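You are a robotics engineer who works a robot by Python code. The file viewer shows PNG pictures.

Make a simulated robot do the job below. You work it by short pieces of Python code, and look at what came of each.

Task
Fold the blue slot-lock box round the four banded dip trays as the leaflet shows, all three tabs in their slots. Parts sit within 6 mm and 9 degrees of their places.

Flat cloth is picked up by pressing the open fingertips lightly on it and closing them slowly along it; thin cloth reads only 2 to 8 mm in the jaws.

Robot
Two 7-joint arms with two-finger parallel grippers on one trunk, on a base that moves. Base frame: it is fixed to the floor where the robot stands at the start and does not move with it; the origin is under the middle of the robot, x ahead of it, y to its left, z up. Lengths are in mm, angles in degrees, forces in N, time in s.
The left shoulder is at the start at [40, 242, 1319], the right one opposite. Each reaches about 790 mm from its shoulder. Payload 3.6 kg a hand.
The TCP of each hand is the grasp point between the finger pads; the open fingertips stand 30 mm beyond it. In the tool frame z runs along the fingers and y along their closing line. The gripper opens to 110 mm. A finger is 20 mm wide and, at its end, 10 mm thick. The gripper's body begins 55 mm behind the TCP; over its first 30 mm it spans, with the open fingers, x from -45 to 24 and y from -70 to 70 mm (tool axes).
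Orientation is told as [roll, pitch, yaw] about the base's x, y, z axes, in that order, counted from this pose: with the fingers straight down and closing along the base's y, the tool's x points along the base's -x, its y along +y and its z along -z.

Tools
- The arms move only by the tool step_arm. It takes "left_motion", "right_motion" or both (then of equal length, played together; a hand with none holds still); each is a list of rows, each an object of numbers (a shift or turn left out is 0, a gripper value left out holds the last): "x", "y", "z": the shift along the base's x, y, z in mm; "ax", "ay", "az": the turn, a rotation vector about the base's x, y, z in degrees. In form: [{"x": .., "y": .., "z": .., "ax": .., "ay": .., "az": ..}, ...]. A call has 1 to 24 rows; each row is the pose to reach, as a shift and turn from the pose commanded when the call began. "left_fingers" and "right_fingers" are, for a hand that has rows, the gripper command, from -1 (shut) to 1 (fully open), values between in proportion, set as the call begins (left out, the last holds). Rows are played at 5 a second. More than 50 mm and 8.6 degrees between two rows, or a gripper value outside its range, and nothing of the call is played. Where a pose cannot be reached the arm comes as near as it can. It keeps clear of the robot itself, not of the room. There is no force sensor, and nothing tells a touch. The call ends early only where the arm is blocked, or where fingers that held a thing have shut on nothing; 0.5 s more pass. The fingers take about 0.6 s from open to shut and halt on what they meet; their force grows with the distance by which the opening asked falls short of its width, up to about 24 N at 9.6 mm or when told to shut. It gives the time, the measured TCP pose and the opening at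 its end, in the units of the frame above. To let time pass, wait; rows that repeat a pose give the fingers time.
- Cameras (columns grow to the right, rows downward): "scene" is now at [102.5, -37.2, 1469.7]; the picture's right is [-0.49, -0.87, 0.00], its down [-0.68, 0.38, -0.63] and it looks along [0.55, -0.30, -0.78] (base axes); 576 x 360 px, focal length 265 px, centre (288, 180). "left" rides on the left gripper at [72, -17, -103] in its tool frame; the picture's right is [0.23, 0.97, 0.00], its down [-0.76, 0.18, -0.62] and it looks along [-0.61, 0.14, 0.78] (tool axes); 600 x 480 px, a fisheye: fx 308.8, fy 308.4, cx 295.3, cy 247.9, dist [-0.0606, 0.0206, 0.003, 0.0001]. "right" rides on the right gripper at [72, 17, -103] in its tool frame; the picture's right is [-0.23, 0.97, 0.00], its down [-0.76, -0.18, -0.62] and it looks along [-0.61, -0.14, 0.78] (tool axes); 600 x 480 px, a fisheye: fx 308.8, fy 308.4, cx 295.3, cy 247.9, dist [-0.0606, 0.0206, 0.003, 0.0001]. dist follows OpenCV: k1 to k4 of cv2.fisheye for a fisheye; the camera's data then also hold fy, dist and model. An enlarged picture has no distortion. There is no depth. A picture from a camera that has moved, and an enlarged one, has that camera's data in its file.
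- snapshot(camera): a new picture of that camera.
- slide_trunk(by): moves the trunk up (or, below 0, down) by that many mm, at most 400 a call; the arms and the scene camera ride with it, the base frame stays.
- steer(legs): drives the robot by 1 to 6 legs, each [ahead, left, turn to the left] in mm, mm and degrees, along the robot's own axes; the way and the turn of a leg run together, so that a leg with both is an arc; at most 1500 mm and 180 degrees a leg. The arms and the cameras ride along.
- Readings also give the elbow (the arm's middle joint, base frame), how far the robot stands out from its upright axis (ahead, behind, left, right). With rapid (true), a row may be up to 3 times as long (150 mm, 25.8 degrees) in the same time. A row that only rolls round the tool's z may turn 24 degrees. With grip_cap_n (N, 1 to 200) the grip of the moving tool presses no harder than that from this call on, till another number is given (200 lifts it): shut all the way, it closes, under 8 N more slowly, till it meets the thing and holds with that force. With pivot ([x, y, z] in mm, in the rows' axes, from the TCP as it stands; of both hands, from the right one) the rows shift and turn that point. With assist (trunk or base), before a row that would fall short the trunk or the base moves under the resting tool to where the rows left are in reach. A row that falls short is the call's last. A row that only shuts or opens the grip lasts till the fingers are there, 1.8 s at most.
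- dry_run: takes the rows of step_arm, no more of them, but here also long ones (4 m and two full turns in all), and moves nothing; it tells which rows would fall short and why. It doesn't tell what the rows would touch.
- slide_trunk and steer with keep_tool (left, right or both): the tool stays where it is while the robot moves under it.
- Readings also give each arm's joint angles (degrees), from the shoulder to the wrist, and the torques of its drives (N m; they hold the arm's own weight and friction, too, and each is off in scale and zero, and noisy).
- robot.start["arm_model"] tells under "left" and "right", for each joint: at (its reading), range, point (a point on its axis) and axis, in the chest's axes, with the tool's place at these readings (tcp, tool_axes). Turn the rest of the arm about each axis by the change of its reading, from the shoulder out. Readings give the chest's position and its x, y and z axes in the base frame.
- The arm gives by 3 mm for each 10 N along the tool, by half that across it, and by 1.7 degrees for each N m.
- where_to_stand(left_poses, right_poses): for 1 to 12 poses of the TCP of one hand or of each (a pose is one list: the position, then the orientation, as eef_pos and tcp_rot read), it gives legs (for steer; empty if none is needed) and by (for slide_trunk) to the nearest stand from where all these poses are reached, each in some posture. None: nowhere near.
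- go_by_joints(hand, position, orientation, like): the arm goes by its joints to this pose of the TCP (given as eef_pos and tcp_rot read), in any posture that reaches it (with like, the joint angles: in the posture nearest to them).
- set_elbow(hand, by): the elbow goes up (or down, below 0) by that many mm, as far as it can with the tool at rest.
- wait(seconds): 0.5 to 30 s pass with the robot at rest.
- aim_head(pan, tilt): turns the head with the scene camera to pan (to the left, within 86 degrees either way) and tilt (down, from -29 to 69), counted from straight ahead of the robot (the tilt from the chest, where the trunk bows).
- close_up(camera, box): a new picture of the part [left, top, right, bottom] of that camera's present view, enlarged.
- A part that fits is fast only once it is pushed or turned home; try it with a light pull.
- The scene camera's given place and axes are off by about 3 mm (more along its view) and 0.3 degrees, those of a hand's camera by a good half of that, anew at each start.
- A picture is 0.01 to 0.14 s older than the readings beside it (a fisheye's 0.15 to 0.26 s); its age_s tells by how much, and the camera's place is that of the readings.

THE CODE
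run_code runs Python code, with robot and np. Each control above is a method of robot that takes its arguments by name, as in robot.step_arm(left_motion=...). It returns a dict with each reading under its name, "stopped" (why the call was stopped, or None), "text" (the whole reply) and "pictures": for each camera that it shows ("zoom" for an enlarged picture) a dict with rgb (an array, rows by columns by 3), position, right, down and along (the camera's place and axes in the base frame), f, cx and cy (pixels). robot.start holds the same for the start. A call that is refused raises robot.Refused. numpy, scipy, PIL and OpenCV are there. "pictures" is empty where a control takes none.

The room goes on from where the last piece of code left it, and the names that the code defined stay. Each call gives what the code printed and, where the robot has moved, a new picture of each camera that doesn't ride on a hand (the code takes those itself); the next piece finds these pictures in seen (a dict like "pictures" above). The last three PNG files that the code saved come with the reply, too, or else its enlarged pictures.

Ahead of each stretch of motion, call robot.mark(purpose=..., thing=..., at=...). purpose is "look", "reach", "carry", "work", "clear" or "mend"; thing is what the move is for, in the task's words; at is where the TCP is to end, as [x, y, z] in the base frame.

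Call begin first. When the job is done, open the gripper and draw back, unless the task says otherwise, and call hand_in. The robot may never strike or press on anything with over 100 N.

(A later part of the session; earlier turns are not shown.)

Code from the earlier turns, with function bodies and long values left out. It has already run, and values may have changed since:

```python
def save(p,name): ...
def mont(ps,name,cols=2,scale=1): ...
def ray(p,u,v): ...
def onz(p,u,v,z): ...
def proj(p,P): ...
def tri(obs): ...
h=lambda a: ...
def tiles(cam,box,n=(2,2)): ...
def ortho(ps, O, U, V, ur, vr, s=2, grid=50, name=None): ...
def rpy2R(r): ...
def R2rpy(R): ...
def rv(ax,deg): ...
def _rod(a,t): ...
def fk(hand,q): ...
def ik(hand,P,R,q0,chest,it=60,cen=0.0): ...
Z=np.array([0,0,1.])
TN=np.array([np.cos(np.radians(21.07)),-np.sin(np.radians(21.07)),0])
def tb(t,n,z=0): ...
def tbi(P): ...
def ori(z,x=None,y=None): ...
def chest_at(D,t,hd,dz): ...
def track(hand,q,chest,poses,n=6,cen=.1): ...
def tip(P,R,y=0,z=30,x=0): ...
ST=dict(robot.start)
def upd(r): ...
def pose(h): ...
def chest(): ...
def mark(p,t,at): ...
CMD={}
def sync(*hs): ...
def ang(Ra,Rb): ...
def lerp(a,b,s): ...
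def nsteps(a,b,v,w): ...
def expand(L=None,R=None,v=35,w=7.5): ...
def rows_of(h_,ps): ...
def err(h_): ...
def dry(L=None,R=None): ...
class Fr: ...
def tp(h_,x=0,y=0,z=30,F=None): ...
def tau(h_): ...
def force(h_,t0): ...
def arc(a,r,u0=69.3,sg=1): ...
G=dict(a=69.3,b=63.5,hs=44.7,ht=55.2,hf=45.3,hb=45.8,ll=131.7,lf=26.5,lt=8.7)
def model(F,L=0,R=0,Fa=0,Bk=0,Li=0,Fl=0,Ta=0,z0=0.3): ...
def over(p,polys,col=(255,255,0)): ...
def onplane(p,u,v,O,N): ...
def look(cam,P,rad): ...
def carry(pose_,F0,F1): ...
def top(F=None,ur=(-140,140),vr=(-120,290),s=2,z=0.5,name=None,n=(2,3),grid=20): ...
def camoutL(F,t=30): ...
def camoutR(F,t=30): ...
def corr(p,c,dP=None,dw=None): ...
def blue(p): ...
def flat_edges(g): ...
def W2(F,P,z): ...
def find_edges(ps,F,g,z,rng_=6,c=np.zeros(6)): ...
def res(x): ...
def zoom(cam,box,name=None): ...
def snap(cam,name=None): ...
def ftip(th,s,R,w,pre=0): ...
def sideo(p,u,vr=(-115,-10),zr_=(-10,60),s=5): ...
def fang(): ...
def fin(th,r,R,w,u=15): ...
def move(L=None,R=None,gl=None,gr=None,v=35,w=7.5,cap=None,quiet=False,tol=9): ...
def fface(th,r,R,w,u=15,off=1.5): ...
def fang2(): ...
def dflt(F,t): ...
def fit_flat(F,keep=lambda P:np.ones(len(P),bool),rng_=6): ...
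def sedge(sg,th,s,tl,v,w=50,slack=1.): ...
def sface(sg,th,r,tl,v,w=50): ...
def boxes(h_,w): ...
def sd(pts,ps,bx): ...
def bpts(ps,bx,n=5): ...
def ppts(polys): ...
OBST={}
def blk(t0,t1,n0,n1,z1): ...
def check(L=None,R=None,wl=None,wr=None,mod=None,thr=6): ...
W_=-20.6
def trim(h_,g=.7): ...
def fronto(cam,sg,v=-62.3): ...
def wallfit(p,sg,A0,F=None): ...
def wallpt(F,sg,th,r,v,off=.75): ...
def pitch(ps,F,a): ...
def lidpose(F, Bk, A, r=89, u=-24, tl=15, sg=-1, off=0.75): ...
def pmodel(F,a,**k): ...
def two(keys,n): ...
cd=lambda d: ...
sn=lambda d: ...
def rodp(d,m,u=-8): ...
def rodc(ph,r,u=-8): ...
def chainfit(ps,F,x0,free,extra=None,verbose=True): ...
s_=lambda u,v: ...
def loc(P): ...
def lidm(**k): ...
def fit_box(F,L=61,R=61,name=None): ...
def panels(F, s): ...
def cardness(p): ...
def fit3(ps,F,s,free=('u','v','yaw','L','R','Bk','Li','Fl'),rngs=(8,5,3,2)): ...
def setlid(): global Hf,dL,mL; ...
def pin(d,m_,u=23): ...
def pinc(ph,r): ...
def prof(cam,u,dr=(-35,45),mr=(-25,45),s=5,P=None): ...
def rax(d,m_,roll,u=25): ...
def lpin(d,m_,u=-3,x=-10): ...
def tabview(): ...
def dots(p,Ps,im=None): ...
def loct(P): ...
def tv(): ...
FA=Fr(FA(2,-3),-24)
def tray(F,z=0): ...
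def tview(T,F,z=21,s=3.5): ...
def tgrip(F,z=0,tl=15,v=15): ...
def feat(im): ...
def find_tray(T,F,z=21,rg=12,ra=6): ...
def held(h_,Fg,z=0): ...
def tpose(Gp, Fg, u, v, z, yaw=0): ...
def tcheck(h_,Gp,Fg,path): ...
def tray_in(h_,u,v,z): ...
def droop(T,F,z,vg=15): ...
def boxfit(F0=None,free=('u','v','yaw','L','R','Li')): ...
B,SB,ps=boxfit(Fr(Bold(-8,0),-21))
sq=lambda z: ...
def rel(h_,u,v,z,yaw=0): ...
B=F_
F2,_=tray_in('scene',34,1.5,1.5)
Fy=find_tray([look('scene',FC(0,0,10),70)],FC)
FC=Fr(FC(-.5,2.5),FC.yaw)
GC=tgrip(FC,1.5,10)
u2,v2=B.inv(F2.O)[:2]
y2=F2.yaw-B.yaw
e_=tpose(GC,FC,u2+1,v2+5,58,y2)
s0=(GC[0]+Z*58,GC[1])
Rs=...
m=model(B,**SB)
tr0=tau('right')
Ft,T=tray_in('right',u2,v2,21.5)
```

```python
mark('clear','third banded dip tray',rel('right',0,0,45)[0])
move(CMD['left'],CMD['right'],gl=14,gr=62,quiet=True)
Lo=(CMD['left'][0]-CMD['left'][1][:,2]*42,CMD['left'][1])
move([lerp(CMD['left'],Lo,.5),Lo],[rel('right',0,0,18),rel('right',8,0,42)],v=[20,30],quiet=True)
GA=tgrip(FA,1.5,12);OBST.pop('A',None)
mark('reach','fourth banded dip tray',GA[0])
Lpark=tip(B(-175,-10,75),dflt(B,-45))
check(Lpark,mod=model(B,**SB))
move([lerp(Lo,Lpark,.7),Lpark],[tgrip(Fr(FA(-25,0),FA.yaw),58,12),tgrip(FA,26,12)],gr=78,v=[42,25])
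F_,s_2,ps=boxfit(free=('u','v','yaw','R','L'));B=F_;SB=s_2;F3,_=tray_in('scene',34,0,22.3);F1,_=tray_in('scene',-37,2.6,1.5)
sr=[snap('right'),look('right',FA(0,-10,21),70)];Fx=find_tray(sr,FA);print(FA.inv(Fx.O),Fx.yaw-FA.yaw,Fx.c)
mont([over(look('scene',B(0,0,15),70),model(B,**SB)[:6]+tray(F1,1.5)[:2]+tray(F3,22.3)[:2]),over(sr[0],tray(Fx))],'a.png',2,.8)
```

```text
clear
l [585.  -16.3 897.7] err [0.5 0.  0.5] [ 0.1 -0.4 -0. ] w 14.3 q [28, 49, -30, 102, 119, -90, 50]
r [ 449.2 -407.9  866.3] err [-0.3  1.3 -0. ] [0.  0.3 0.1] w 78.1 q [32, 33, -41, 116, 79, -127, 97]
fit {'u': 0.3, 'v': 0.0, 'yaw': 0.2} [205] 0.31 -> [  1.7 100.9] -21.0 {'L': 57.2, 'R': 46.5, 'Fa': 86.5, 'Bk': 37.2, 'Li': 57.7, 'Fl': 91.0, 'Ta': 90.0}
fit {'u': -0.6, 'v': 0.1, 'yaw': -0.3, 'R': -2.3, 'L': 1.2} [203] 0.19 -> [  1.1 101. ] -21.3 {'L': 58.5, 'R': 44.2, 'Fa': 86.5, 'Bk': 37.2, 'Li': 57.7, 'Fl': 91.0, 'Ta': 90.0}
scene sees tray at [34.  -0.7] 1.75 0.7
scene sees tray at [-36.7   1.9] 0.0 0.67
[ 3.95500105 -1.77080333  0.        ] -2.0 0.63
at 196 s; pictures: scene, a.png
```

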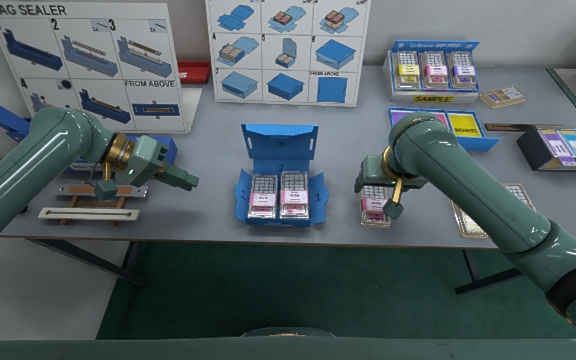

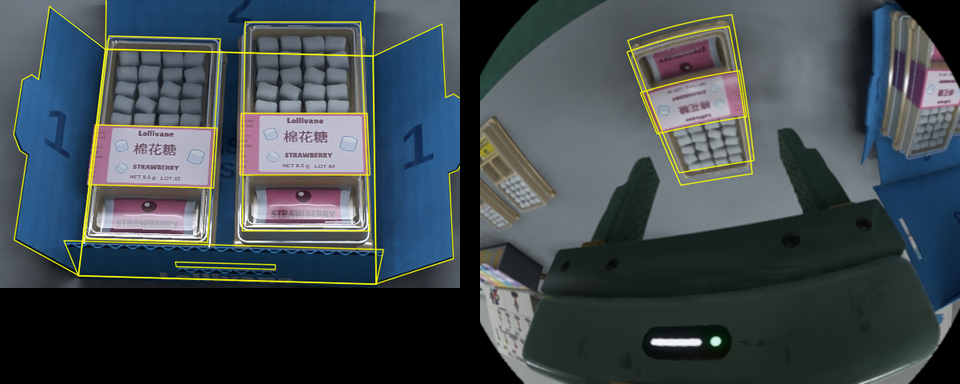

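```python
Fy=find_tray([look('scene',FA(0,0,10),70)],FA,rg=8,ra=3);print(FA.inv(Fy.O),Fy.c)
assert np.linalg.norm(FA.inv(Fy.O))<3
move(R=GA,v=12,quiet=True);move(R=GA,gr=51.5,cap=200)
hr=held('right',FA)
Rs=[(GA[0]+Z*20,GA[1]),tpose(GA,FA,190,0,54,-2),tpose(GA,FA,140,4,64,-1),tpose(GA,FA,-15,5,64),tpose(GA,FA,-36,5,58),tpose(GA,FA,-37,4,44)]
m=model(B,**SB);check(R=Rs,mod=m,thr=12);tcheck('right',GA,FA,Rs)
mark('carry','fourth banded dip tray onto the lower layer',tpose(GA,FA,-36,1,22)[0])
move(R=Rs,v=[20,35,42,42,25,10])
Ft,T=tray_in('right',-37,4,44);Fs3,_=tray_in('scene',-37,4,44);tray_in('right',34,-.7,22.3);print(tp('right'))
mont([over(look('scene',B(0,0,20),70),model(B,**SB)[:6]),T[0]],'a.png',2,.8)
```

```text
[0. 0. 0.] 0.72
r [ 449.  -408.1  842.1] err [-0.5  1.1  0.3] [-0.1  0.4  0.1] w 56.0 q [29, 33, -41, 113, 73, -122, 92]
right tray off [0.3 1.3 0. ] -0.25 0.88 tip [-1.1 12.7 12.7]
clear
tray: {'F': 9.3}
r [ 549.  -173.   885.7] err [ 0.6 -0.2 -0.1] [-0.  -0.  -0.1] w 56.0 q [50, -4, -61, 87, 74, -132, 115]
right sees tray at [-35.7   4.7] -0.5 0.68
scene sees tray at [-37.3   4.3] -0.25 0.67
right sees tray at [34. -0.] 1.0 0.73
[-37.   19.6  55.4]
at 200 s; pictures: scene, a.png
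```

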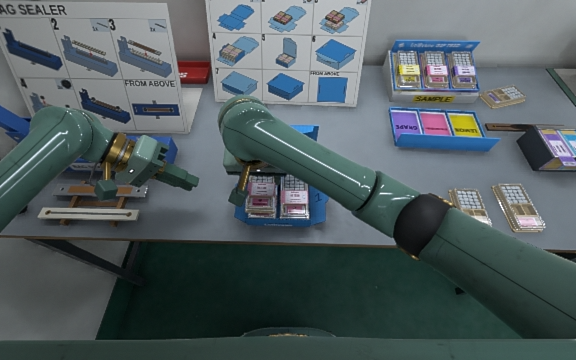

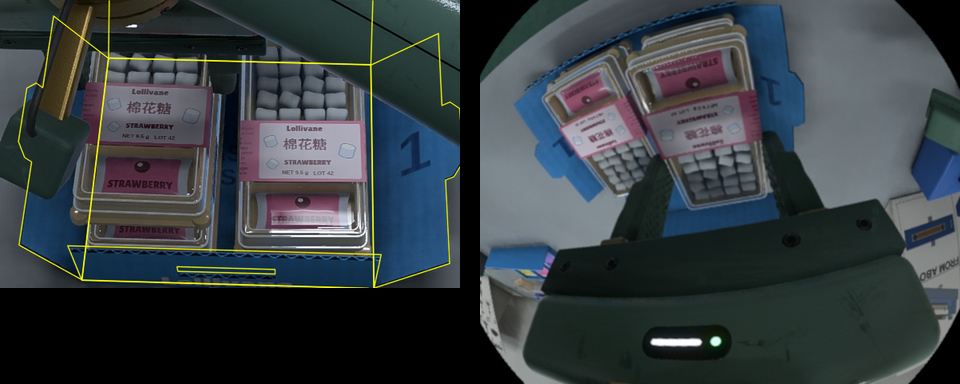

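```python
move(R=[rel('right',0,-1.5,-9),rel('right',0,-3,-16),rel('right',.5,-3.2,-20),rel('right',.5,-3.2,-22.3)],v=9)
mark('clear','fourth banded dip tray',rel('right',0,0,40)[0])
move(R=CMD['right'],gr=59,quiet=True)
move(R=[rel('right',0,0,8),rel('right',0,0,20),rel('right',25,-8,45),tip(B(135,0,125),dflt(B,20))],v=[10,15,30,42],quiet=True)
F_,s_2,ps=boxfit(free=('u','v','yaw','R','L','Li'));B=F_;SB=s_2;F3,_=tray_in('scene',34,0,22.3);F4,_=tray_in('scene',-36,1.5,22.3)
mont([over(ps[0],model(B,**SB)),over(look('scene',B(0,0,15),70),tray(F4,22.3)[:2]+tray(F3,22.3)[:2]),look('left',B(-50,0,25),75)],'a.png',3,.8)
```

```text
r [ 544.8 -170.9  864.7] err [-0.5  1.2  1.2] [ 0.   0.1 -0.1] w 56.0 q [48, -3, -62, 86, 70, -127, 112]
fit {'u': -0.2, 'v': 0.1, 'yaw': -0.0} [191] 0.17 -> [  0.9 101.1] -21.3 {'L': 58.5, 'R': 44.2, 'Fa': 86.5, 'Bk': 37.2, 'Li': 57.7, 'Fl': 91.0, 'Ta': 90.0}
fit {'u': 0.1, 'v': -0.0, 'yaw': 0.0, 'R': 0.2, 'L': -0.1, 'Li': -0.0} [194] 0.18 -> [  1. 101.] -21.2 {'L': 58.3, 'R': 44.5, 'Fa': 86.5, 'Bk': 37.2, 'Li': 57.6, 'Fl': 91.0, 'Ta': 90.0}
scene sees tray at [43.3 -1.5] -1.75 0.71
scene sees tray at [-37.    0.2] -0.5 0.71
at 204 s; pictures: scene, a.png
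```

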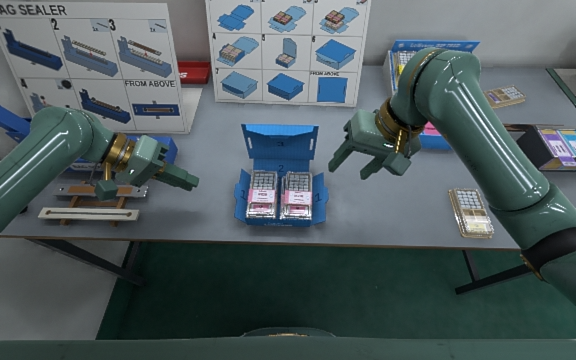

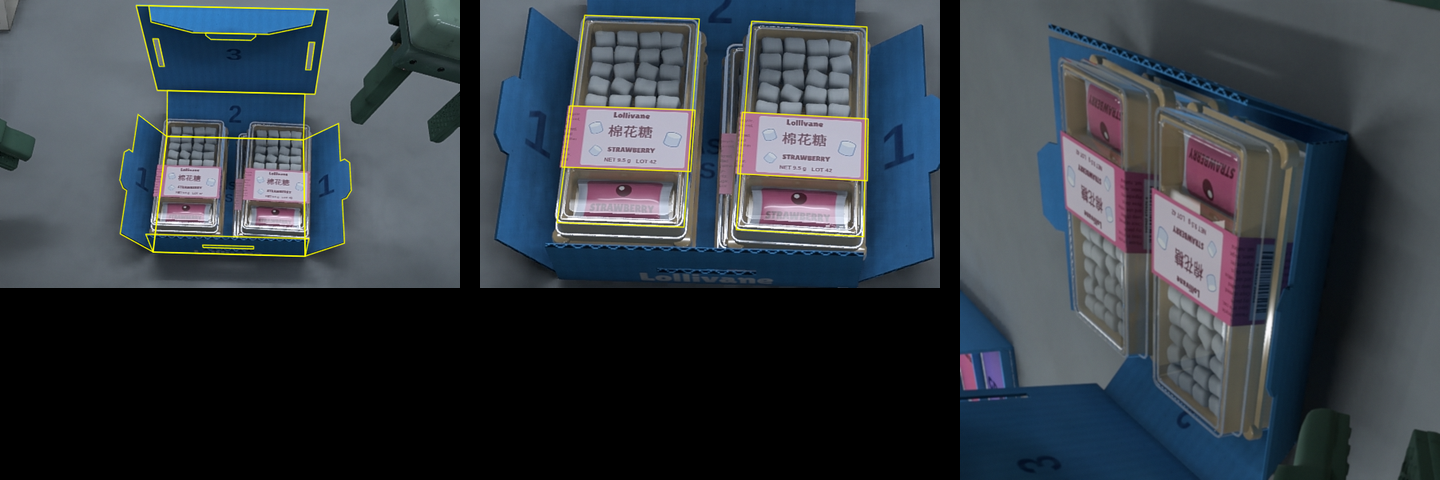

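```python
def wf(sg,th,r=36,v=0,tl=50): return sface(sg,th,r,tl,v,W_+2)
La=[tip(B(-122,0,40),dflt(B,-50),y=-10),wf(-1,44)];Ra=[tip(B(140,0,45),dflt(B,48),y=10),wf(1,34,40)]
m=model(B,**SB);check(La,Ra,wl=0,wr=0,mod=m,thr=9)
mark('reach','side walls',Ra[-1][0])
move(La,Ra,gl=0,gr=0,v=[35,18],quiet=True)
mark('work','fold the side walls up',wf(1,96)[0])
move([wf(-1,a) for a in (58,72,84,92,95)],[wf(1,a,r_) for a,r_ in ((48,38),(64,36),(80,36),(92,36),(97,36))],v=12)
F_,s_2,ps=boxfit(free=('u','v','yaw'));B=F_;F3,_=tray_in('scene',35,0,22.3);F4,_=tray_in('scene',-35,1,22.3)
mont([over(look('scene',B(0,0,15),70),model(B,**dict(SB,L=94,R=95))[:4]),snap('right')],'a.png',2,.8)
```

```text
r.f+-R 7.6@1.00; r.f--table 7.8@1.00
l [ 558.3 -112.5  849.4] err [ 0.3  0.5 -0.3] [ 0.2 -0.3 -0.2] w 0.0 q [28, 33, -35, 95, 107, -84, 48]
r [ 488.7 -290.7  849.2] err [-0.1  0.3 -0.4] [ 0.1 -0.   0. ] w 0.0 q [17, 8, -12, 98, 93, -109, 57]
fit {'u': -0.5, 'v': -0.3, 'yaw': 0.3} [125] 0.23 -> [  0.5 100.7] -20.9 {'L': 58.3, 'R': 44.5, 'Fa': 86.5, 'Bk': 37.2, 'Li': 57.6, 'Fl': 91.0, 'Ta': 90.0}
fit {'u': 0.0, 'v': 0.0, 'yaw': 0.0} [130] 0.22 -> [  0.5 100.7] -20.9 {'L': 58.3, 'R': 44.5, 'Fa': 86.5, 'Bk': 37.2, 'Li': 57.6, 'Fl': 91.0, 'Ta': 90.0}
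scene sees tray at [35.  -1.7] 0.0 0.69
scene sees tray at [-34.7   0.7] -0.25 0.69
at 207 s; pictures: scene, a.png
```

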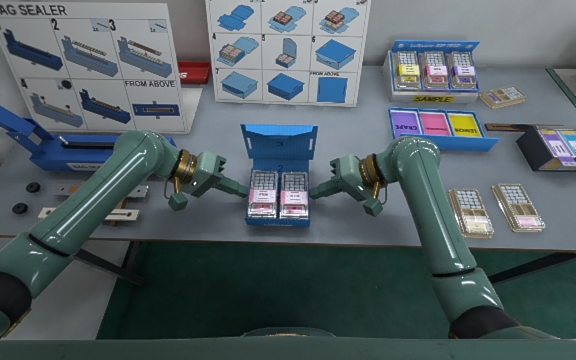

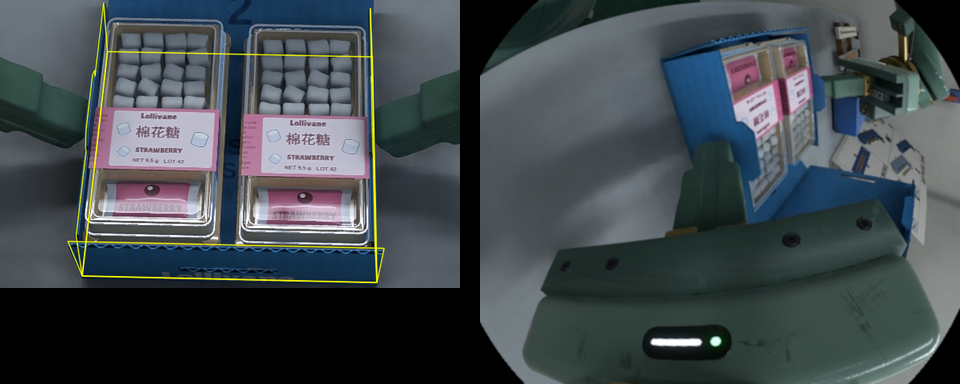

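```python
Rst=rv(B.U,32)@dflt(B,-42)
stop=lambda dv,z=3.5:tip(B(-48,-64.3+dv,z),Rst,x=-10,y=9)
Lw=[wf(-1,70),wf(-1,48,40),tip(B(-112,-72,30),rv(B.U,18)@dflt(B,-46)),stop(-10,8),stop(-.5)]
def rlid(b_,A): return lidpose(B,b_,A,r=100,u=45,tl=15,sg=1)
Rg_=rlid(37.2,94.8);Rpre=(Rg_[0]-Rg_[1][:,2]*52,Rg_[1])
Rw_=[wf(1,66),wf(1,38,42)];Rw_+=[lerp(Rw_[1],Rpre,.4),Rpre,Rg_];Rw_[2]=(Rw_[2][0]+B.U*28,Rw_[2][1])
m=model(B,**dict(SB,L=66,R=58));m0=CMD.copy();CMD['left']=Lw[1];CMD['right']=Rw_[1]
check(Lw[2:],Rw_[2:],wr=30,mod=m,thr=9)
bs=np.linspace(37.2,94,9)[1:];Rc=[rlid(b_,b_+57.6) for b_ in bs]
CMD['left']=Lw[-1];CMD['right']=Rg_
check([Lw[-1]],Rc,wr=2,mod=lambda s:model(B,**dict(SB,L=66,R=58,Bk=37.2+56.8*s)),thr=14)
CMD.update(m0);print(dry(Lw,Rw_+Rc))
```

```text
l.f+-base 3.3@1.00; l.f+-L 5.9@0.59; l.f+-F 1.7@1.00; l.f+-table -6.7@1.00; l.f--L 6.5@0.52; l.f--F 4.8@1.00; l.f--table -1.0@1.00; r.f+-R -0.7@0.07; r.f--table 3.7@0.03
l.f+-base 3.3@0.04; l.f+-L 13.3@1.00; l.f+-F 1.7@1.00; l.f+-table -6.7@0.04; l.f--base 9.9@1.00; l.f--F 4.8@0.04; l.f--table -1.0@0.04; r.f+-lid 1.7@0.04; r.f--lid 0.0@0.88
every row is in reach
at 207 s; pictures: scene
```

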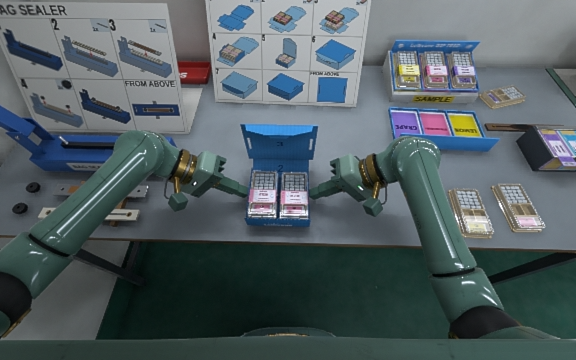

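```python
Rst=dflt(B,-53)
stop=lambda dv,z=2.5:tip(B(-63,-64.3+dv,z),Rst,x=-10,y=10)
Lw=[wf(-1,70),wf(-1,48,40),tip(B(-114,-80,24),dflt(B,-51)),stop(-11,6),stop(-.7)]
Rw_=[wf(1,66),wf(1,38,42),tip(B(122,14,62),dflt(B,52))];Rw_+=[Rpre,Rg_]
CMD['left']=Lw[1];CMD['right']=Rw_[1]
check(Lw[2:],Rw_[2:],wr=24,mod=m,thr=9)
CMD['left']=Lw[-1];CMD['right']=Rg_
check([Lw[-1]],Rc,wr=2,mod=lambda s:model(B,**dict(SB,L=66,R=58,Bk=37.2+56.8*s)),thr=16)
CMD.update(m0)
```

```text
l.f+-base 3.2@1.00; l.f+-L 2.5@1.00; l.f+-F 1.1@1.00; l.f+-table 3.5@1.00; l.f--L 2.5@1.00; l.f--F 0.5@1.00; r.f+-R -0.0@0.09; r.f--table 6.1@0.03
l.f+-base 3.2@1.00; l.f+-L 2.5@1.00; l.f+-F 1.1@0.04; l.f+-table 3.5@0.04; l.f--base 10.4@0.04; l.f--L 2.5@1.00; l.f--F 0.5@0.04; l.f--table 11.5@1.00; l.body-lid 9.9@1.00; l.body-table 15.5@0.04; r.f+-lid 1.7@0.04; r.f--lid 0.0@0.88
at 207 s; pictures: none, as the robot has not moved
```

```python
mark('reach','lid of the box',Rg_[0])
move(Lw[:3],[wf(1,66),tip(B(110,2,30),dflt(B,50),y=10),tip(B(128,16,64),dflt(B,52))],v=[14,20,30],quiet=True)
move(Lw[3:],[Rpre,Rg_],gr=30,v=[38,20],w=8.3)
F_,s_2,ps=boxfit(free=('u','v','yaw','Li'));B=F_
z_=look('scene',B(0,0,20),80);SB['L']=wallfit(z_,-1,68)[1];SB['R']=wallfit(z_,1,62)[1];print(SB)
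mont([over(ps[0],model(B,**SB)),over(snap('right'),model(B,**SB))],'a.png',2,.8)
```

```text
l [482.7 -98.  830.2] err [0.8 1.7 0.7] [ 0.  -0.2  0.1] w 0.0 q [13, 35, -32, 107, 101, -77, 46]
r [ 582.6 -303.1  930.8] err [0.1 0.8 1.1] [ 0.1 -0.1 -0.1] w 29.9 q [34, 12, -17, 76, 118, -92, 126]
fit {'u': 0.7, 'v': 0.5, 'yaw': -0.1} [121] 0.3 -> [  1.2 101.3] -21.0 {'L': 58.3, 'R': 44.5, 'Fa': 86.5, 'Bk': 37.2, 'Li': 57.6, 'Fl': 91.0, 'Ta': 90.0}
fit {'u': -0.1, 'v': -0.2, 'yaw': -0.0, 'Li': -0.2} [133] 0.21 -> [  1.1 101.1] -21.0 {'L': 58.3, 'R': 44.5, 'Fa': 86.5, 'Bk': 37.2, 'Li': 57.4, 'Fl': 91.0, 'Ta': 90.0}
{'L': np.float64(60.5), 'R': np.float64(59.5), 'Fa': 86.5, 'Bk': 37.2, 'Li': np.float64(57.62642115634374), 'Fl': 91, 'Ta': 90}
at 213 s; pictures: scene, a.png
```

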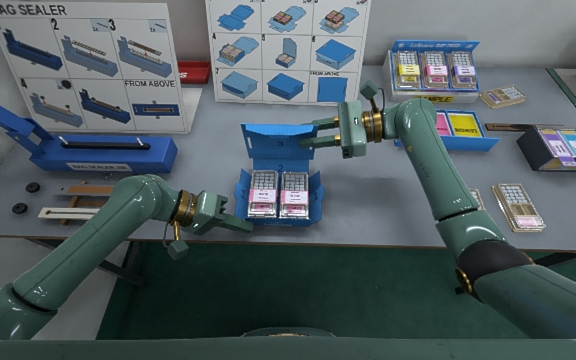

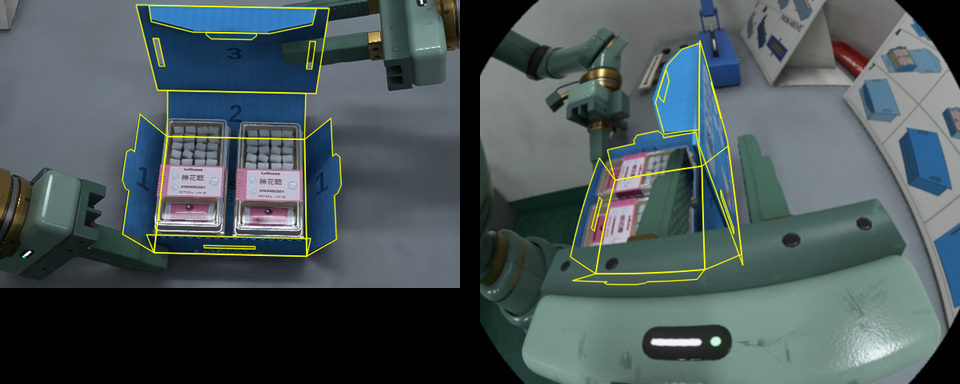

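```python
move(R=Rg_,gr=0,cap=200,quiet=True)
Rc=[rlid(b_,b_+57.6) for b_ in bs]
mark('work','fold the back wall up and bring the lid over',Rc[-1][0])
move(R=Rc,v=30,w=8.3);print(err('left'))
SB['Bk']=94;m=model(B,**SB)
sa=look('scene',B(0,0,50),110);sr=snap('right');sl=snap('left')
mont([over(sa,m),over(sr,m),over(sl,m)],'a.png',3,.85)
```

```text
r [ 469.1 -262.8  895. ] err [-0.9 -1.2 -1.1] [-0.1 -0.2 -0.2] w 1.8 q [1, 3, -3, 104, 107, -86, 64]
(array([0.9, 1.9, 0.2]), array([ 0.2, -0.1, -0. ]))
at 215 s; pictures: scene, a.png
```

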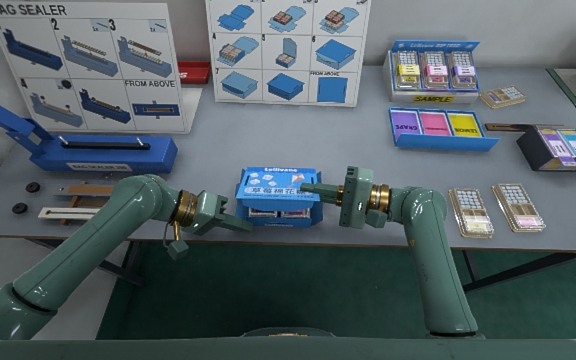

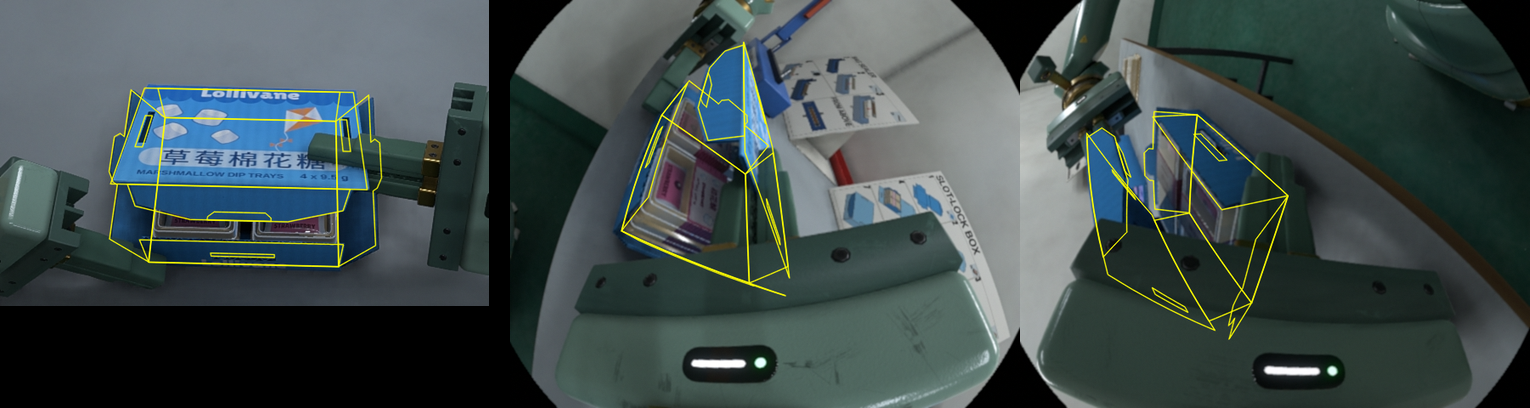

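```python
F_,s_2=fit3([sa,sr,sl],B,SB,('u','v','yaw','Bk','Li','Fl','Fa'),(5,3,2))
F_,s_3=fit3([sa],B,SB,('u','v','yaw','Bk','Li'),(4,3,2))
mont([over(look('scene',B(-60,45,40),35),model(F_,**s_2)),over(look('scene',B(-55,-55,25),35),model(F_,**s_2)),over(look('scene',B(60,45,40),35),model(F_,**s_2))],'a.png',3,.85)
```

```text
fit {'u': 1.0, 'v': -4.3, 'yaw': -0.4, 'Bk': -7.0, 'Li': 6.9, 'Fl': -10.5, 'Fa': 1.7} [102, 40, 77] 0.44 -> [ 2.2 96.8] -21.4 {'L': 60.5, 'R': 59.5, 'Fa': 88.2, 'Bk': 87.0, 'Li': 64.6, 'Fl': 80.5, 'Ta': 90.0}
fit {'u': 1.4, 'v': -2.1, 'yaw': -0.6, 'Bk': -4.1, 'Li': -2.2} [107] 0.16 -> [ 2.5 99. ] -21.6 {'L': 60.5, 'R': 59.5, 'Fa': 86.5, 'Bk': 89.9, 'Li': 55.4, 'Fl': 91.0, 'Ta': 90.0}
at 215 s; pictures: a.png
```

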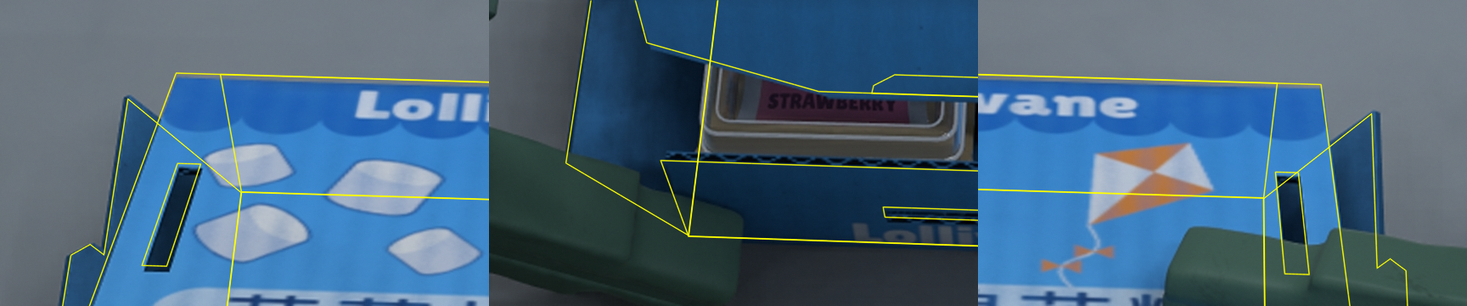

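```python
B=Fr(B(1.2,-3),B.yaw-.5);SB['Fa']=88
RK=rv(B.U,-35)@dflt(B,-42);WK=34
def knuck(du=0,dz=0,dv=0,b_=94): return tip(B(-45+du,G['b']+G['hb']*cd(b_)+.8+dv,.4+G['hb']*sn(b_)+1.2+dz),RK,y=-WK/2)
k0=knuck();print(B.inv(k0[0]+k0[1]@[0,WK/2,30]).round(1))
Ls=[stop(-12,10),tip(B(-125,-75,30),dflt(B,-50)),tip(B(-128,0,45),rv(B.U,-20)@dflt(B,-45)),knuck(-36,6)]
m=model(B,**SB);check(Ls[:2],mod=m,thr=6);m0=CMD.copy();CMD['left']=Ls[1];check(Ls[2:],wl=WK,mod=m,thr=8);CMD.update(m0)
print(dry(Ls+[knuck(0,6),knuck(0,-3)]))
```

```text
[-70.3  47.2  29.1]
l.f--F 5.8@0.09
l.f--lid 6.1@0.95
every row is in reach
at 215 s; pictures: scene
```

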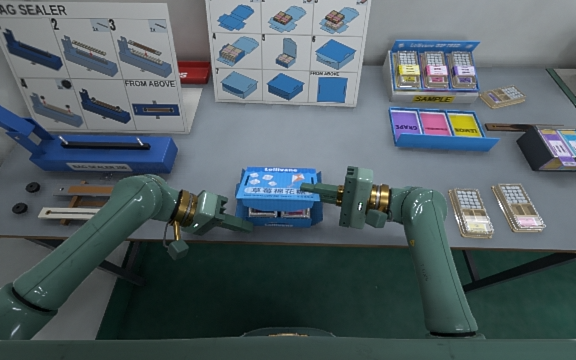

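```python
move(R=rel('right',0,-3,-3.5),v=5)
mark('reach','rear-left corner of the box',knuck(-36,6)[0])
move(Ls[:2],v=[15,35],quiet=True)
sa=look('scene',B(0,0,50),110);F_,s_3=fit3([sa],B,SB,('u','v','yaw','Bk'),(6,4,2))
if abs(B.inv(F_.O)[1])<4:
    B=F_;move([Ls[2],knuck(-36,6)],gl=WK,v=[35,25])
    sa=look('scene',B(0,0,50),110);F_,s_3=fit3([sa],B,SB,('u','v','yaw','Bk'),(4,3,2))
sl=snap('left');m=model(F_,**s_3)
mont([over(sa,m),over(sl,m)],'a.png',2,1)
```

```text
r [ 467.7 -260.8  891.3] err [ 0.5 -0.3 -1.3] [-0.2 -0.3 -0.2] w 1.8 q [1, 2, -3, 104, 107, -86, 63]
fit {'u': 0.1, 'v': -0.3, 'yaw': 0.4, 'Bk': 0.3} [128] 0.2 -> [ 2.5 97.8] -21.1 {'L': 60.5, 'R': 59.5, 'Fa': 88.0, 'Bk': 94.3, 'Li': 57.6, 'Fl': 91.0, 'Ta': 90.0}
l [ 623.1 -121.6  864. ] err [ 0.2 -0.7  0.4] [ 0.2 -0.1  0. ] w 34.1 q [59, 20, -54, 48, 140, -118, 70]
fit {'u': -0.4, 'v': -1.6, 'yaw': 0.2, 'Bk': -1.9} [129] 0.21 -> [ 2.1 96.3] -20.9 {'L': 60.5, 'R': 59.5, 'Fa': 88.0, 'Bk': 92.1, 'Li': 57.6, 'Fl': 91.0, 'Ta': 90.0}
at 219 s; pictures: scene, a.png
```

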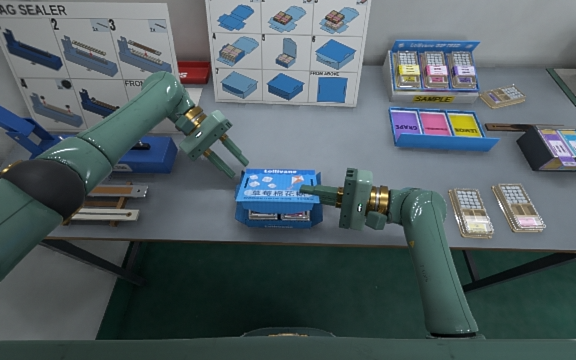

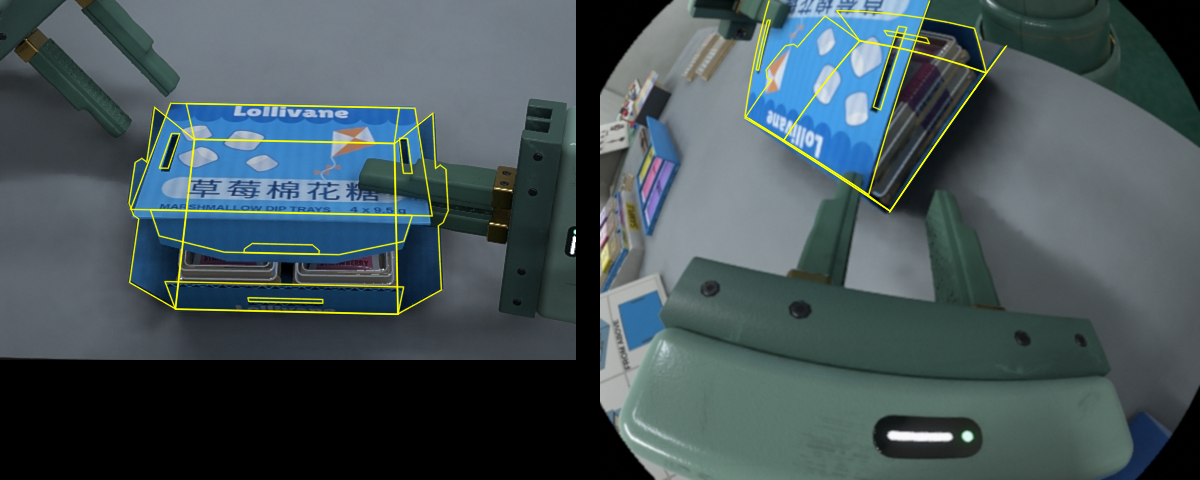

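```python
B=F_;SB['Bk']=92;SB['Li']=62
mark('work','hold the left wall and the back wall up',knuck(0,-3,0,92)[0])
tl0=tau('left')
move([knuck(-18,6,0,92),knuck(-1,5,0,92),knuck(0,0,0,92),knuck(0,-3.5,-.5,92)],v=18);print(force('left',tl0),err('right'),ST['time_s'])
sa=look('scene',B(0,0,50),110);sl=snap('left');sr=snap('right');F_,s_3=fit3([sa],B,dict(SB,L=89),('u','v','yaw','Bk','Li'),(4,3,2));m=model(F_,**s_3)
mont([over(sa,m),over(sl,[]),over(sr,[])],'a.png',3,.9)
```

```text
l [ 608.6 -152.8  855.7] err [-0.9  0.9  1.5] [ 0.  -0.3  0.2] w 34.4 q [58, 16, -54, 48, 137, -114, 69]
[ 1.2  0.6 -3.3] (array([ 0.1, -0.2, -1.2]), array([ 0. , -0.2,  0.1])) 219.9
fit {'u': 0.2, 'v': -0.6, 'yaw': 0.1, 'Bk': -0.0, 'Li': -1.8} [124] 0.12 -> [ 2.3 95.7] -20.9 {'L': 89.0, 'R': 59.5, 'Fa': 88.0, 'Bk': 92.0, 'Li': 60.2, 'Fl': 91.0, 'Ta': 90.0}
at 220 s; pictures: scene, a.png
```

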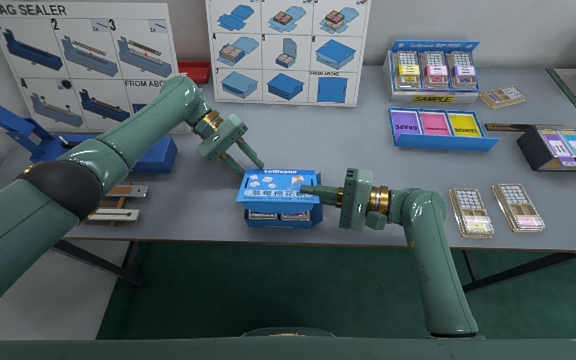

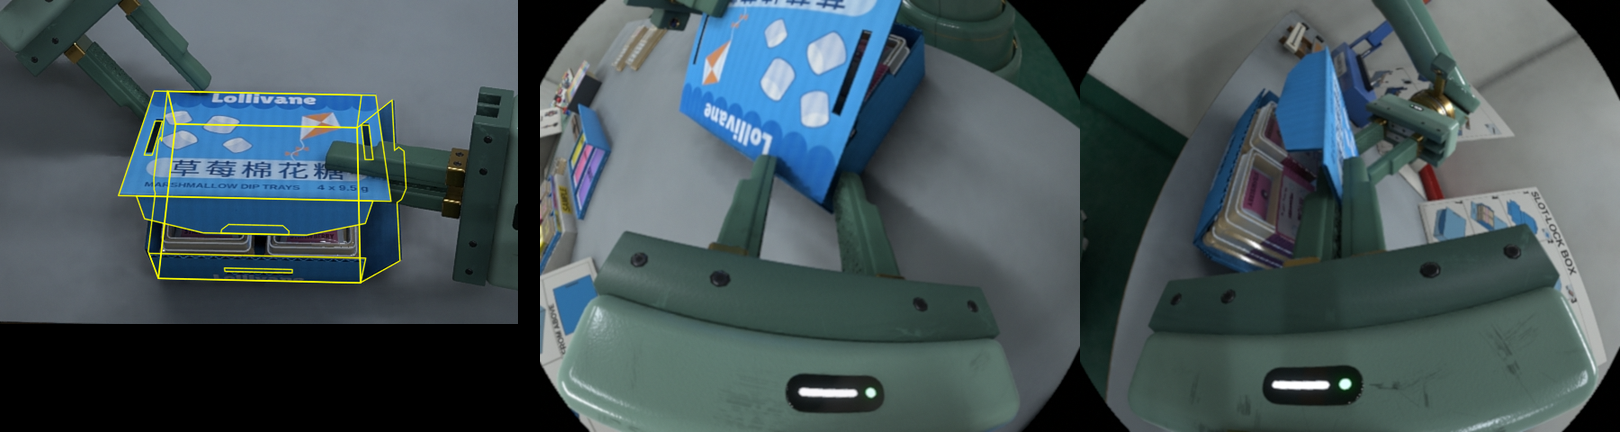

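```python
B=F_;SB.update(L=89,Li=60.2)
move(rel('left',1,-2,-2.3),rel('right',0,-1.5,1.5),v=5);print(force('left',tl0),ST['time_s'])
sa=look('scene',B(0,0,50),110);F_,s_3=fit3([sa],B,SB,('u','v','yaw','Bk','Li'),(4,3,2));m=model(F_,**s_3)
mont([over(look('scene',B(-62,-60,25),28),m[:4]),over(look('left',B(-62,45,42),35),m[6:7]),over(look('scene',B(-55,50,45),28),m[6:7])],'a.png',3,.8);print(ST['time_s'])
```

```text
l [ 608.3 -152.6  855. ] err [1.  1.3 3.1] [-0.1 -0.2  0.1] w 35.0 q [58, 16, -54, 48, 137, -114, 69]
r [ 464.8 -260.8  894.5] err [-1.  -0.8  0.4] [-0.1  0.2 -0.3] w 1.8 q [1, 3, -3, 105, 107, -86, 64]
[ 2.1  0.4 -5.9] 220.4
fit {'u': 0.5, 'v': -0.9, 'yaw': -0.3, 'Bk': 1.0, 'Li': -2.2} [124] 0.14 -> [ 2.8 94.8] -21.2 {'L': 89.0, 'R': 59.5, 'Fa': 88.0, 'Bk': 93.0, 'Li': 58.0, 'Fl': 91.0, 'Ta': 90.0}
220.4
at 220 s; pictures: scene, a.png
```

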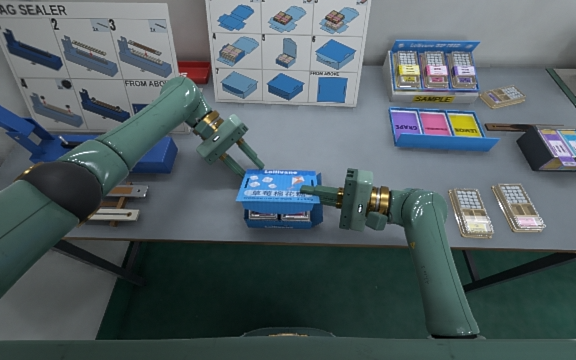

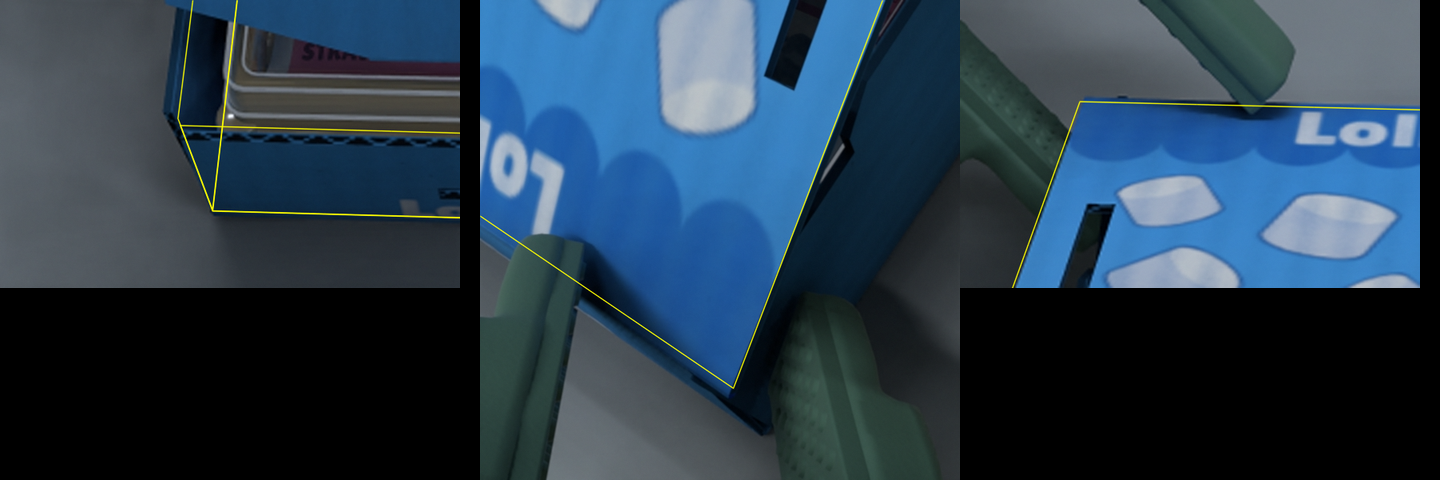

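```python
B=F_;SB.update(Bk=93,Li=58)
def pivot(ps_,pt,ax,a):
    C=ps_[0]+ps_[1]@np.array(pt,float);Q=rv(ax,a);return C+Q@(ps_[0]-C),Q@ps_[1]
c=CMD['left'];k1=pivot(c,[0,-17,30],c[1][:,0],2.3)
if (B.inv(k1[0]+k1[1]@[0,17,30])-B.inv(c[0]+c[1]@[0,17,30]))[0]<0: k1=pivot(c,[0,-17,30],c[1][:,0],-2.3)
k1=(k1[0]-Z*1.,k1[1])
move(k1,CMD['right'],gr=16,quiet=True)
Ro=(CMD['right'][0]-CMD['right'][1][:,2]*52,CMD['right'][1])
RR=dflt(B,30);WR=60
def rup(u,z,v=10): return tip(B(u,v,z),RR,y=WR/2)
mark('reach','lid and right side wall',rup(62,92)[0])
move(R=Ro,v=27,quiet=True)
m=model(B,**SB);Rs=[rup(80,112),rup(62,92)];check(R=Rs,wr=WR,mod=m,thr=9)
sa=look('scene',B(0,0,50),110);F_,s_3=fit3([sa],B,SB,('u','v','yaw','Bk','Li'),(5,3,2));print(force('left',tl0))
mont([over(sa,model(F_,**s_3)),over(look('scene',B(-62,-60,25),28),model(F_,**s_3)[:4])],'a.png',2,.9)
```

```text
clear
fit {'u': 0.8, 'v': -0.1, 'yaw': 0.2, 'Bk': 0.5, 'Li': -0.4} [121] 0.14 -> [ 3.5 94.7] -21.0 {'L': 89.0, 'R': 59.5, 'Fa': 88.0, 'Bk': 93.5, 'Li': 57.6, 'Fl': 91.0, 'Ta': 90.0}
[ 1.2  0.1 -7.1]
at 222 s; pictures: scene, a.png
```

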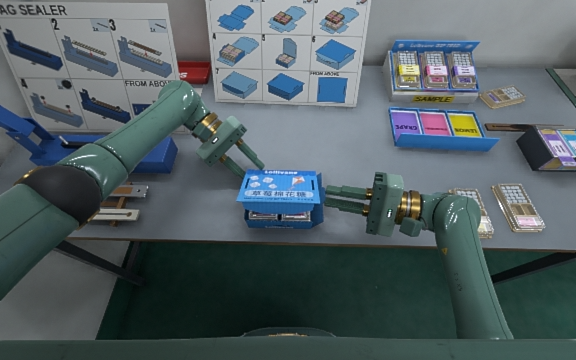

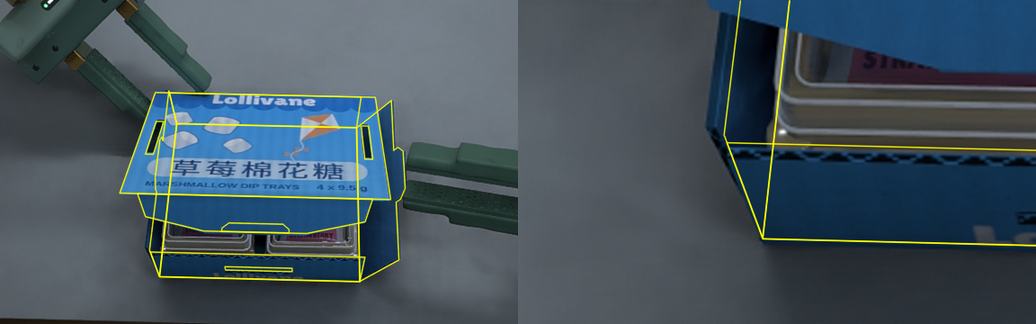

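```python
B=F_;SB.update(Bk=93.5)
move(R=[rup(80,112),rup(64,88)],gr=WR,v=[35,25],w=8.3,quiet=True)
mark('work','lower the lid and stand the right wall up',rup(20,66)[0])
move(R=[rup(62,76),rup(60,66),rup(48,66),rup(34,66),rup(24,66),rup(20.5,66)],v=14)
SB['R']=86;sa=look('scene',B(0,0,50),100);F_,s_3=fit3([sa],B,dict(SB,Li=70),('u','v','yaw','Bk','Li'),(5,3,2));print(tp('right',0,-30),force('left',tl0))
mont([over(sa,model(F_,**s_3)),snap('right'),snap('left')],'a.png',3,.9)
```

```text
r [ 503.1 -265.8  878.1] err [-0.4 -2.2  0.1] [-0.  -0.   0.1] w 60.2 q [32, 15, -34, 103, 87, -114, 84]
fit {'u': 0.4, 'v': -0.1, 'yaw': 0.0, 'Bk': 0.3, 'Li': -2.1} [106] 0.11 -> [ 3.9 94.6] -21.0 {'L': 89.0, 'R': 86.0, 'Fa': 88.0, 'Bk': 93.8, 'Li': 67.9, 'Fl': 91.0, 'Ta': 90.0}
[74.6 10.3 36.1] [ 1.3  0.3 -6.3]
at 226 s; pictures: scene, a.png
```

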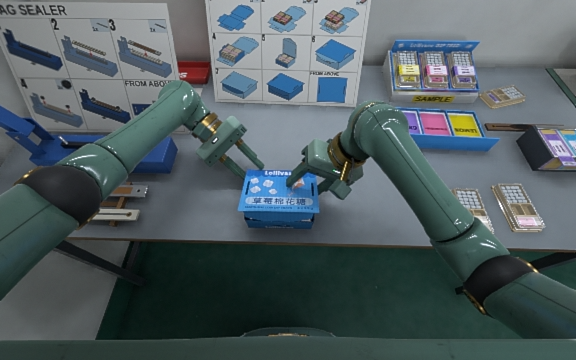

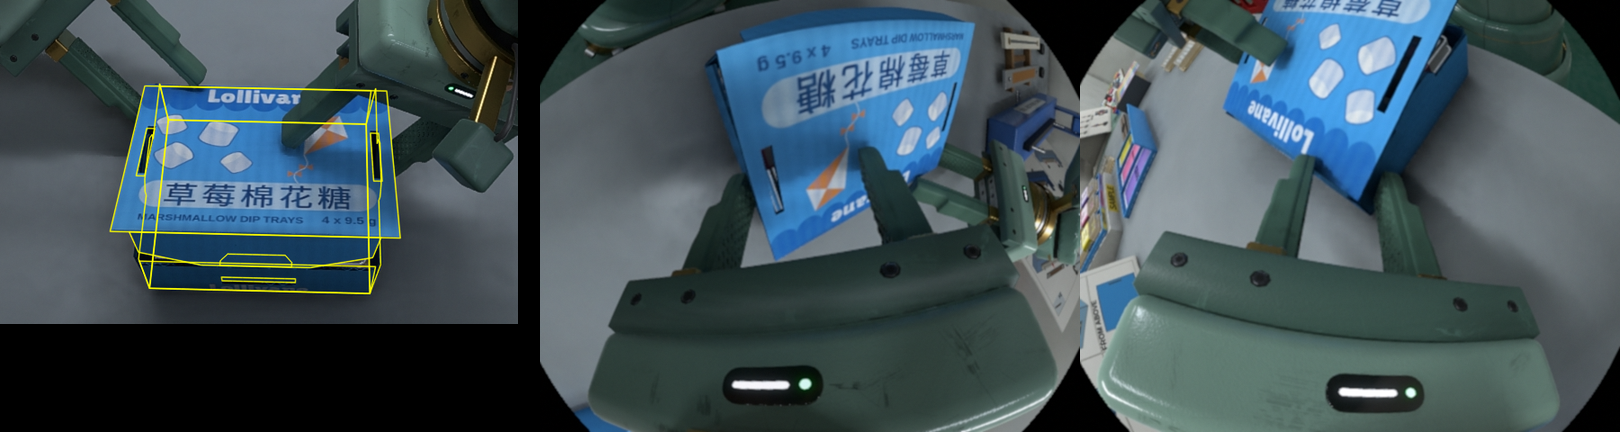

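```python
move(R=[rup(17.3,64),rup(17,61.5)],v=5)
def inspect_(Li):
    global F_,s_3
    sa=look('scene',B(0,0,50),100);F_,s_3=fit3([sa],B,dict(SB,R=89,Li=Li),('u','v','yaw','Bk','Li'),(4,3,2));print(tp('right',0,-30,F=F_),force('left',tl0),ST['left_gripper_width']);m=model(F_,**s_3)
    mont([look('scene',B(-62,-60,30),25),look('scene',B(0,-66,40),25),look('scene',B(62,-60,30),25),look('scene',B(-66,0,55),25),over(sa,m),look('scene',B(66,0,55),25)],'a.png',3,.8)
    mont([look('left',B(-70,0,52),32),look('right',B(68,-25,50),50)],'b.png',2,.7)
inspect_(72)
```

```text
r [ 504.1 -262.5  875.9] err [-0.6 -2.1  2.4] [-0.7  0.2  0. ] w 60.6 q [31, 14, -34, 103, 86, -115, 84]
fit {'u': -0.5, 'v': -0.4, 'yaw': -0.1, 'Bk': 0.2, 'Li': -2.0} [99] 0.11 -> [ 3.  94.2] -21.2 {'L': 89.0, 'R': 89.0, 'Fa': 88.0, 'Bk': 93.7, 'Li': 70.0, 'Fl': 91.0, 'Ta': 90.0}
[72.1 10.7 34.1] [ 2.5 -0.6 -5.5] 35.3
at 227 s; pictures: scene, a.png, b.png
```

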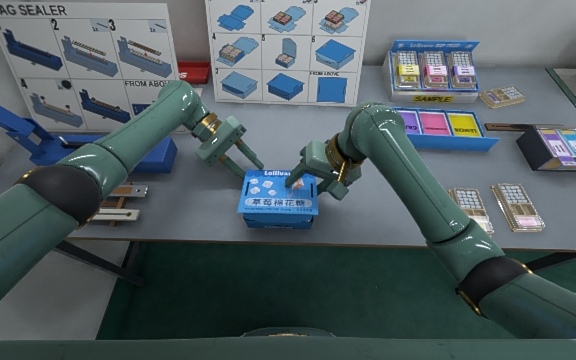

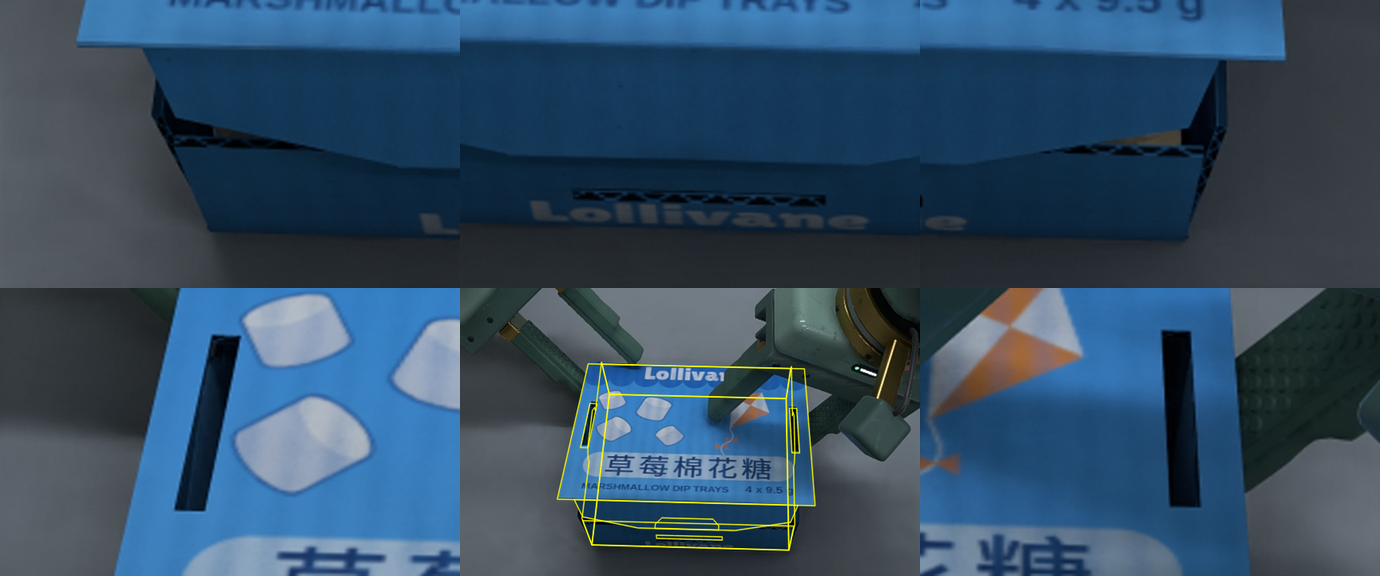

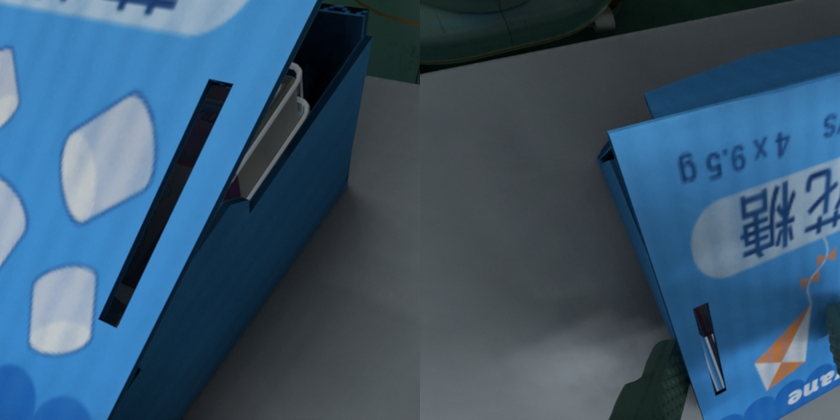

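```python
move(R=[rup(18.8,61),rup(18.8,58.3)],v=4)
inspect_(74)
```

```text
r [ 504.8 -263.6  870.8] err [ 0.7 -1.6  0.5] [-0.3  0.   0. ] w 60.4 q [31, 14, -34, 102, 86, -114, 83]
fit {'u': -0.8, 'v': -0.4, 'yaw': -0.2, 'Bk': 0.3, 'Li': -0.8} [107] 0.17 -> [ 2.7 94.3] -21.2 {'L': 89.0, 'R': 89.0, 'Fa': 88.0, 'Bk': 93.8, 'Li': 73.2, 'Fl': 91.0, 'Ta': 90.0}
[72.9 11.8 28.9] [ 2.6 -0.  -6.1] 35.3
at 228 s; pictures: scene, a.png, b.png
```

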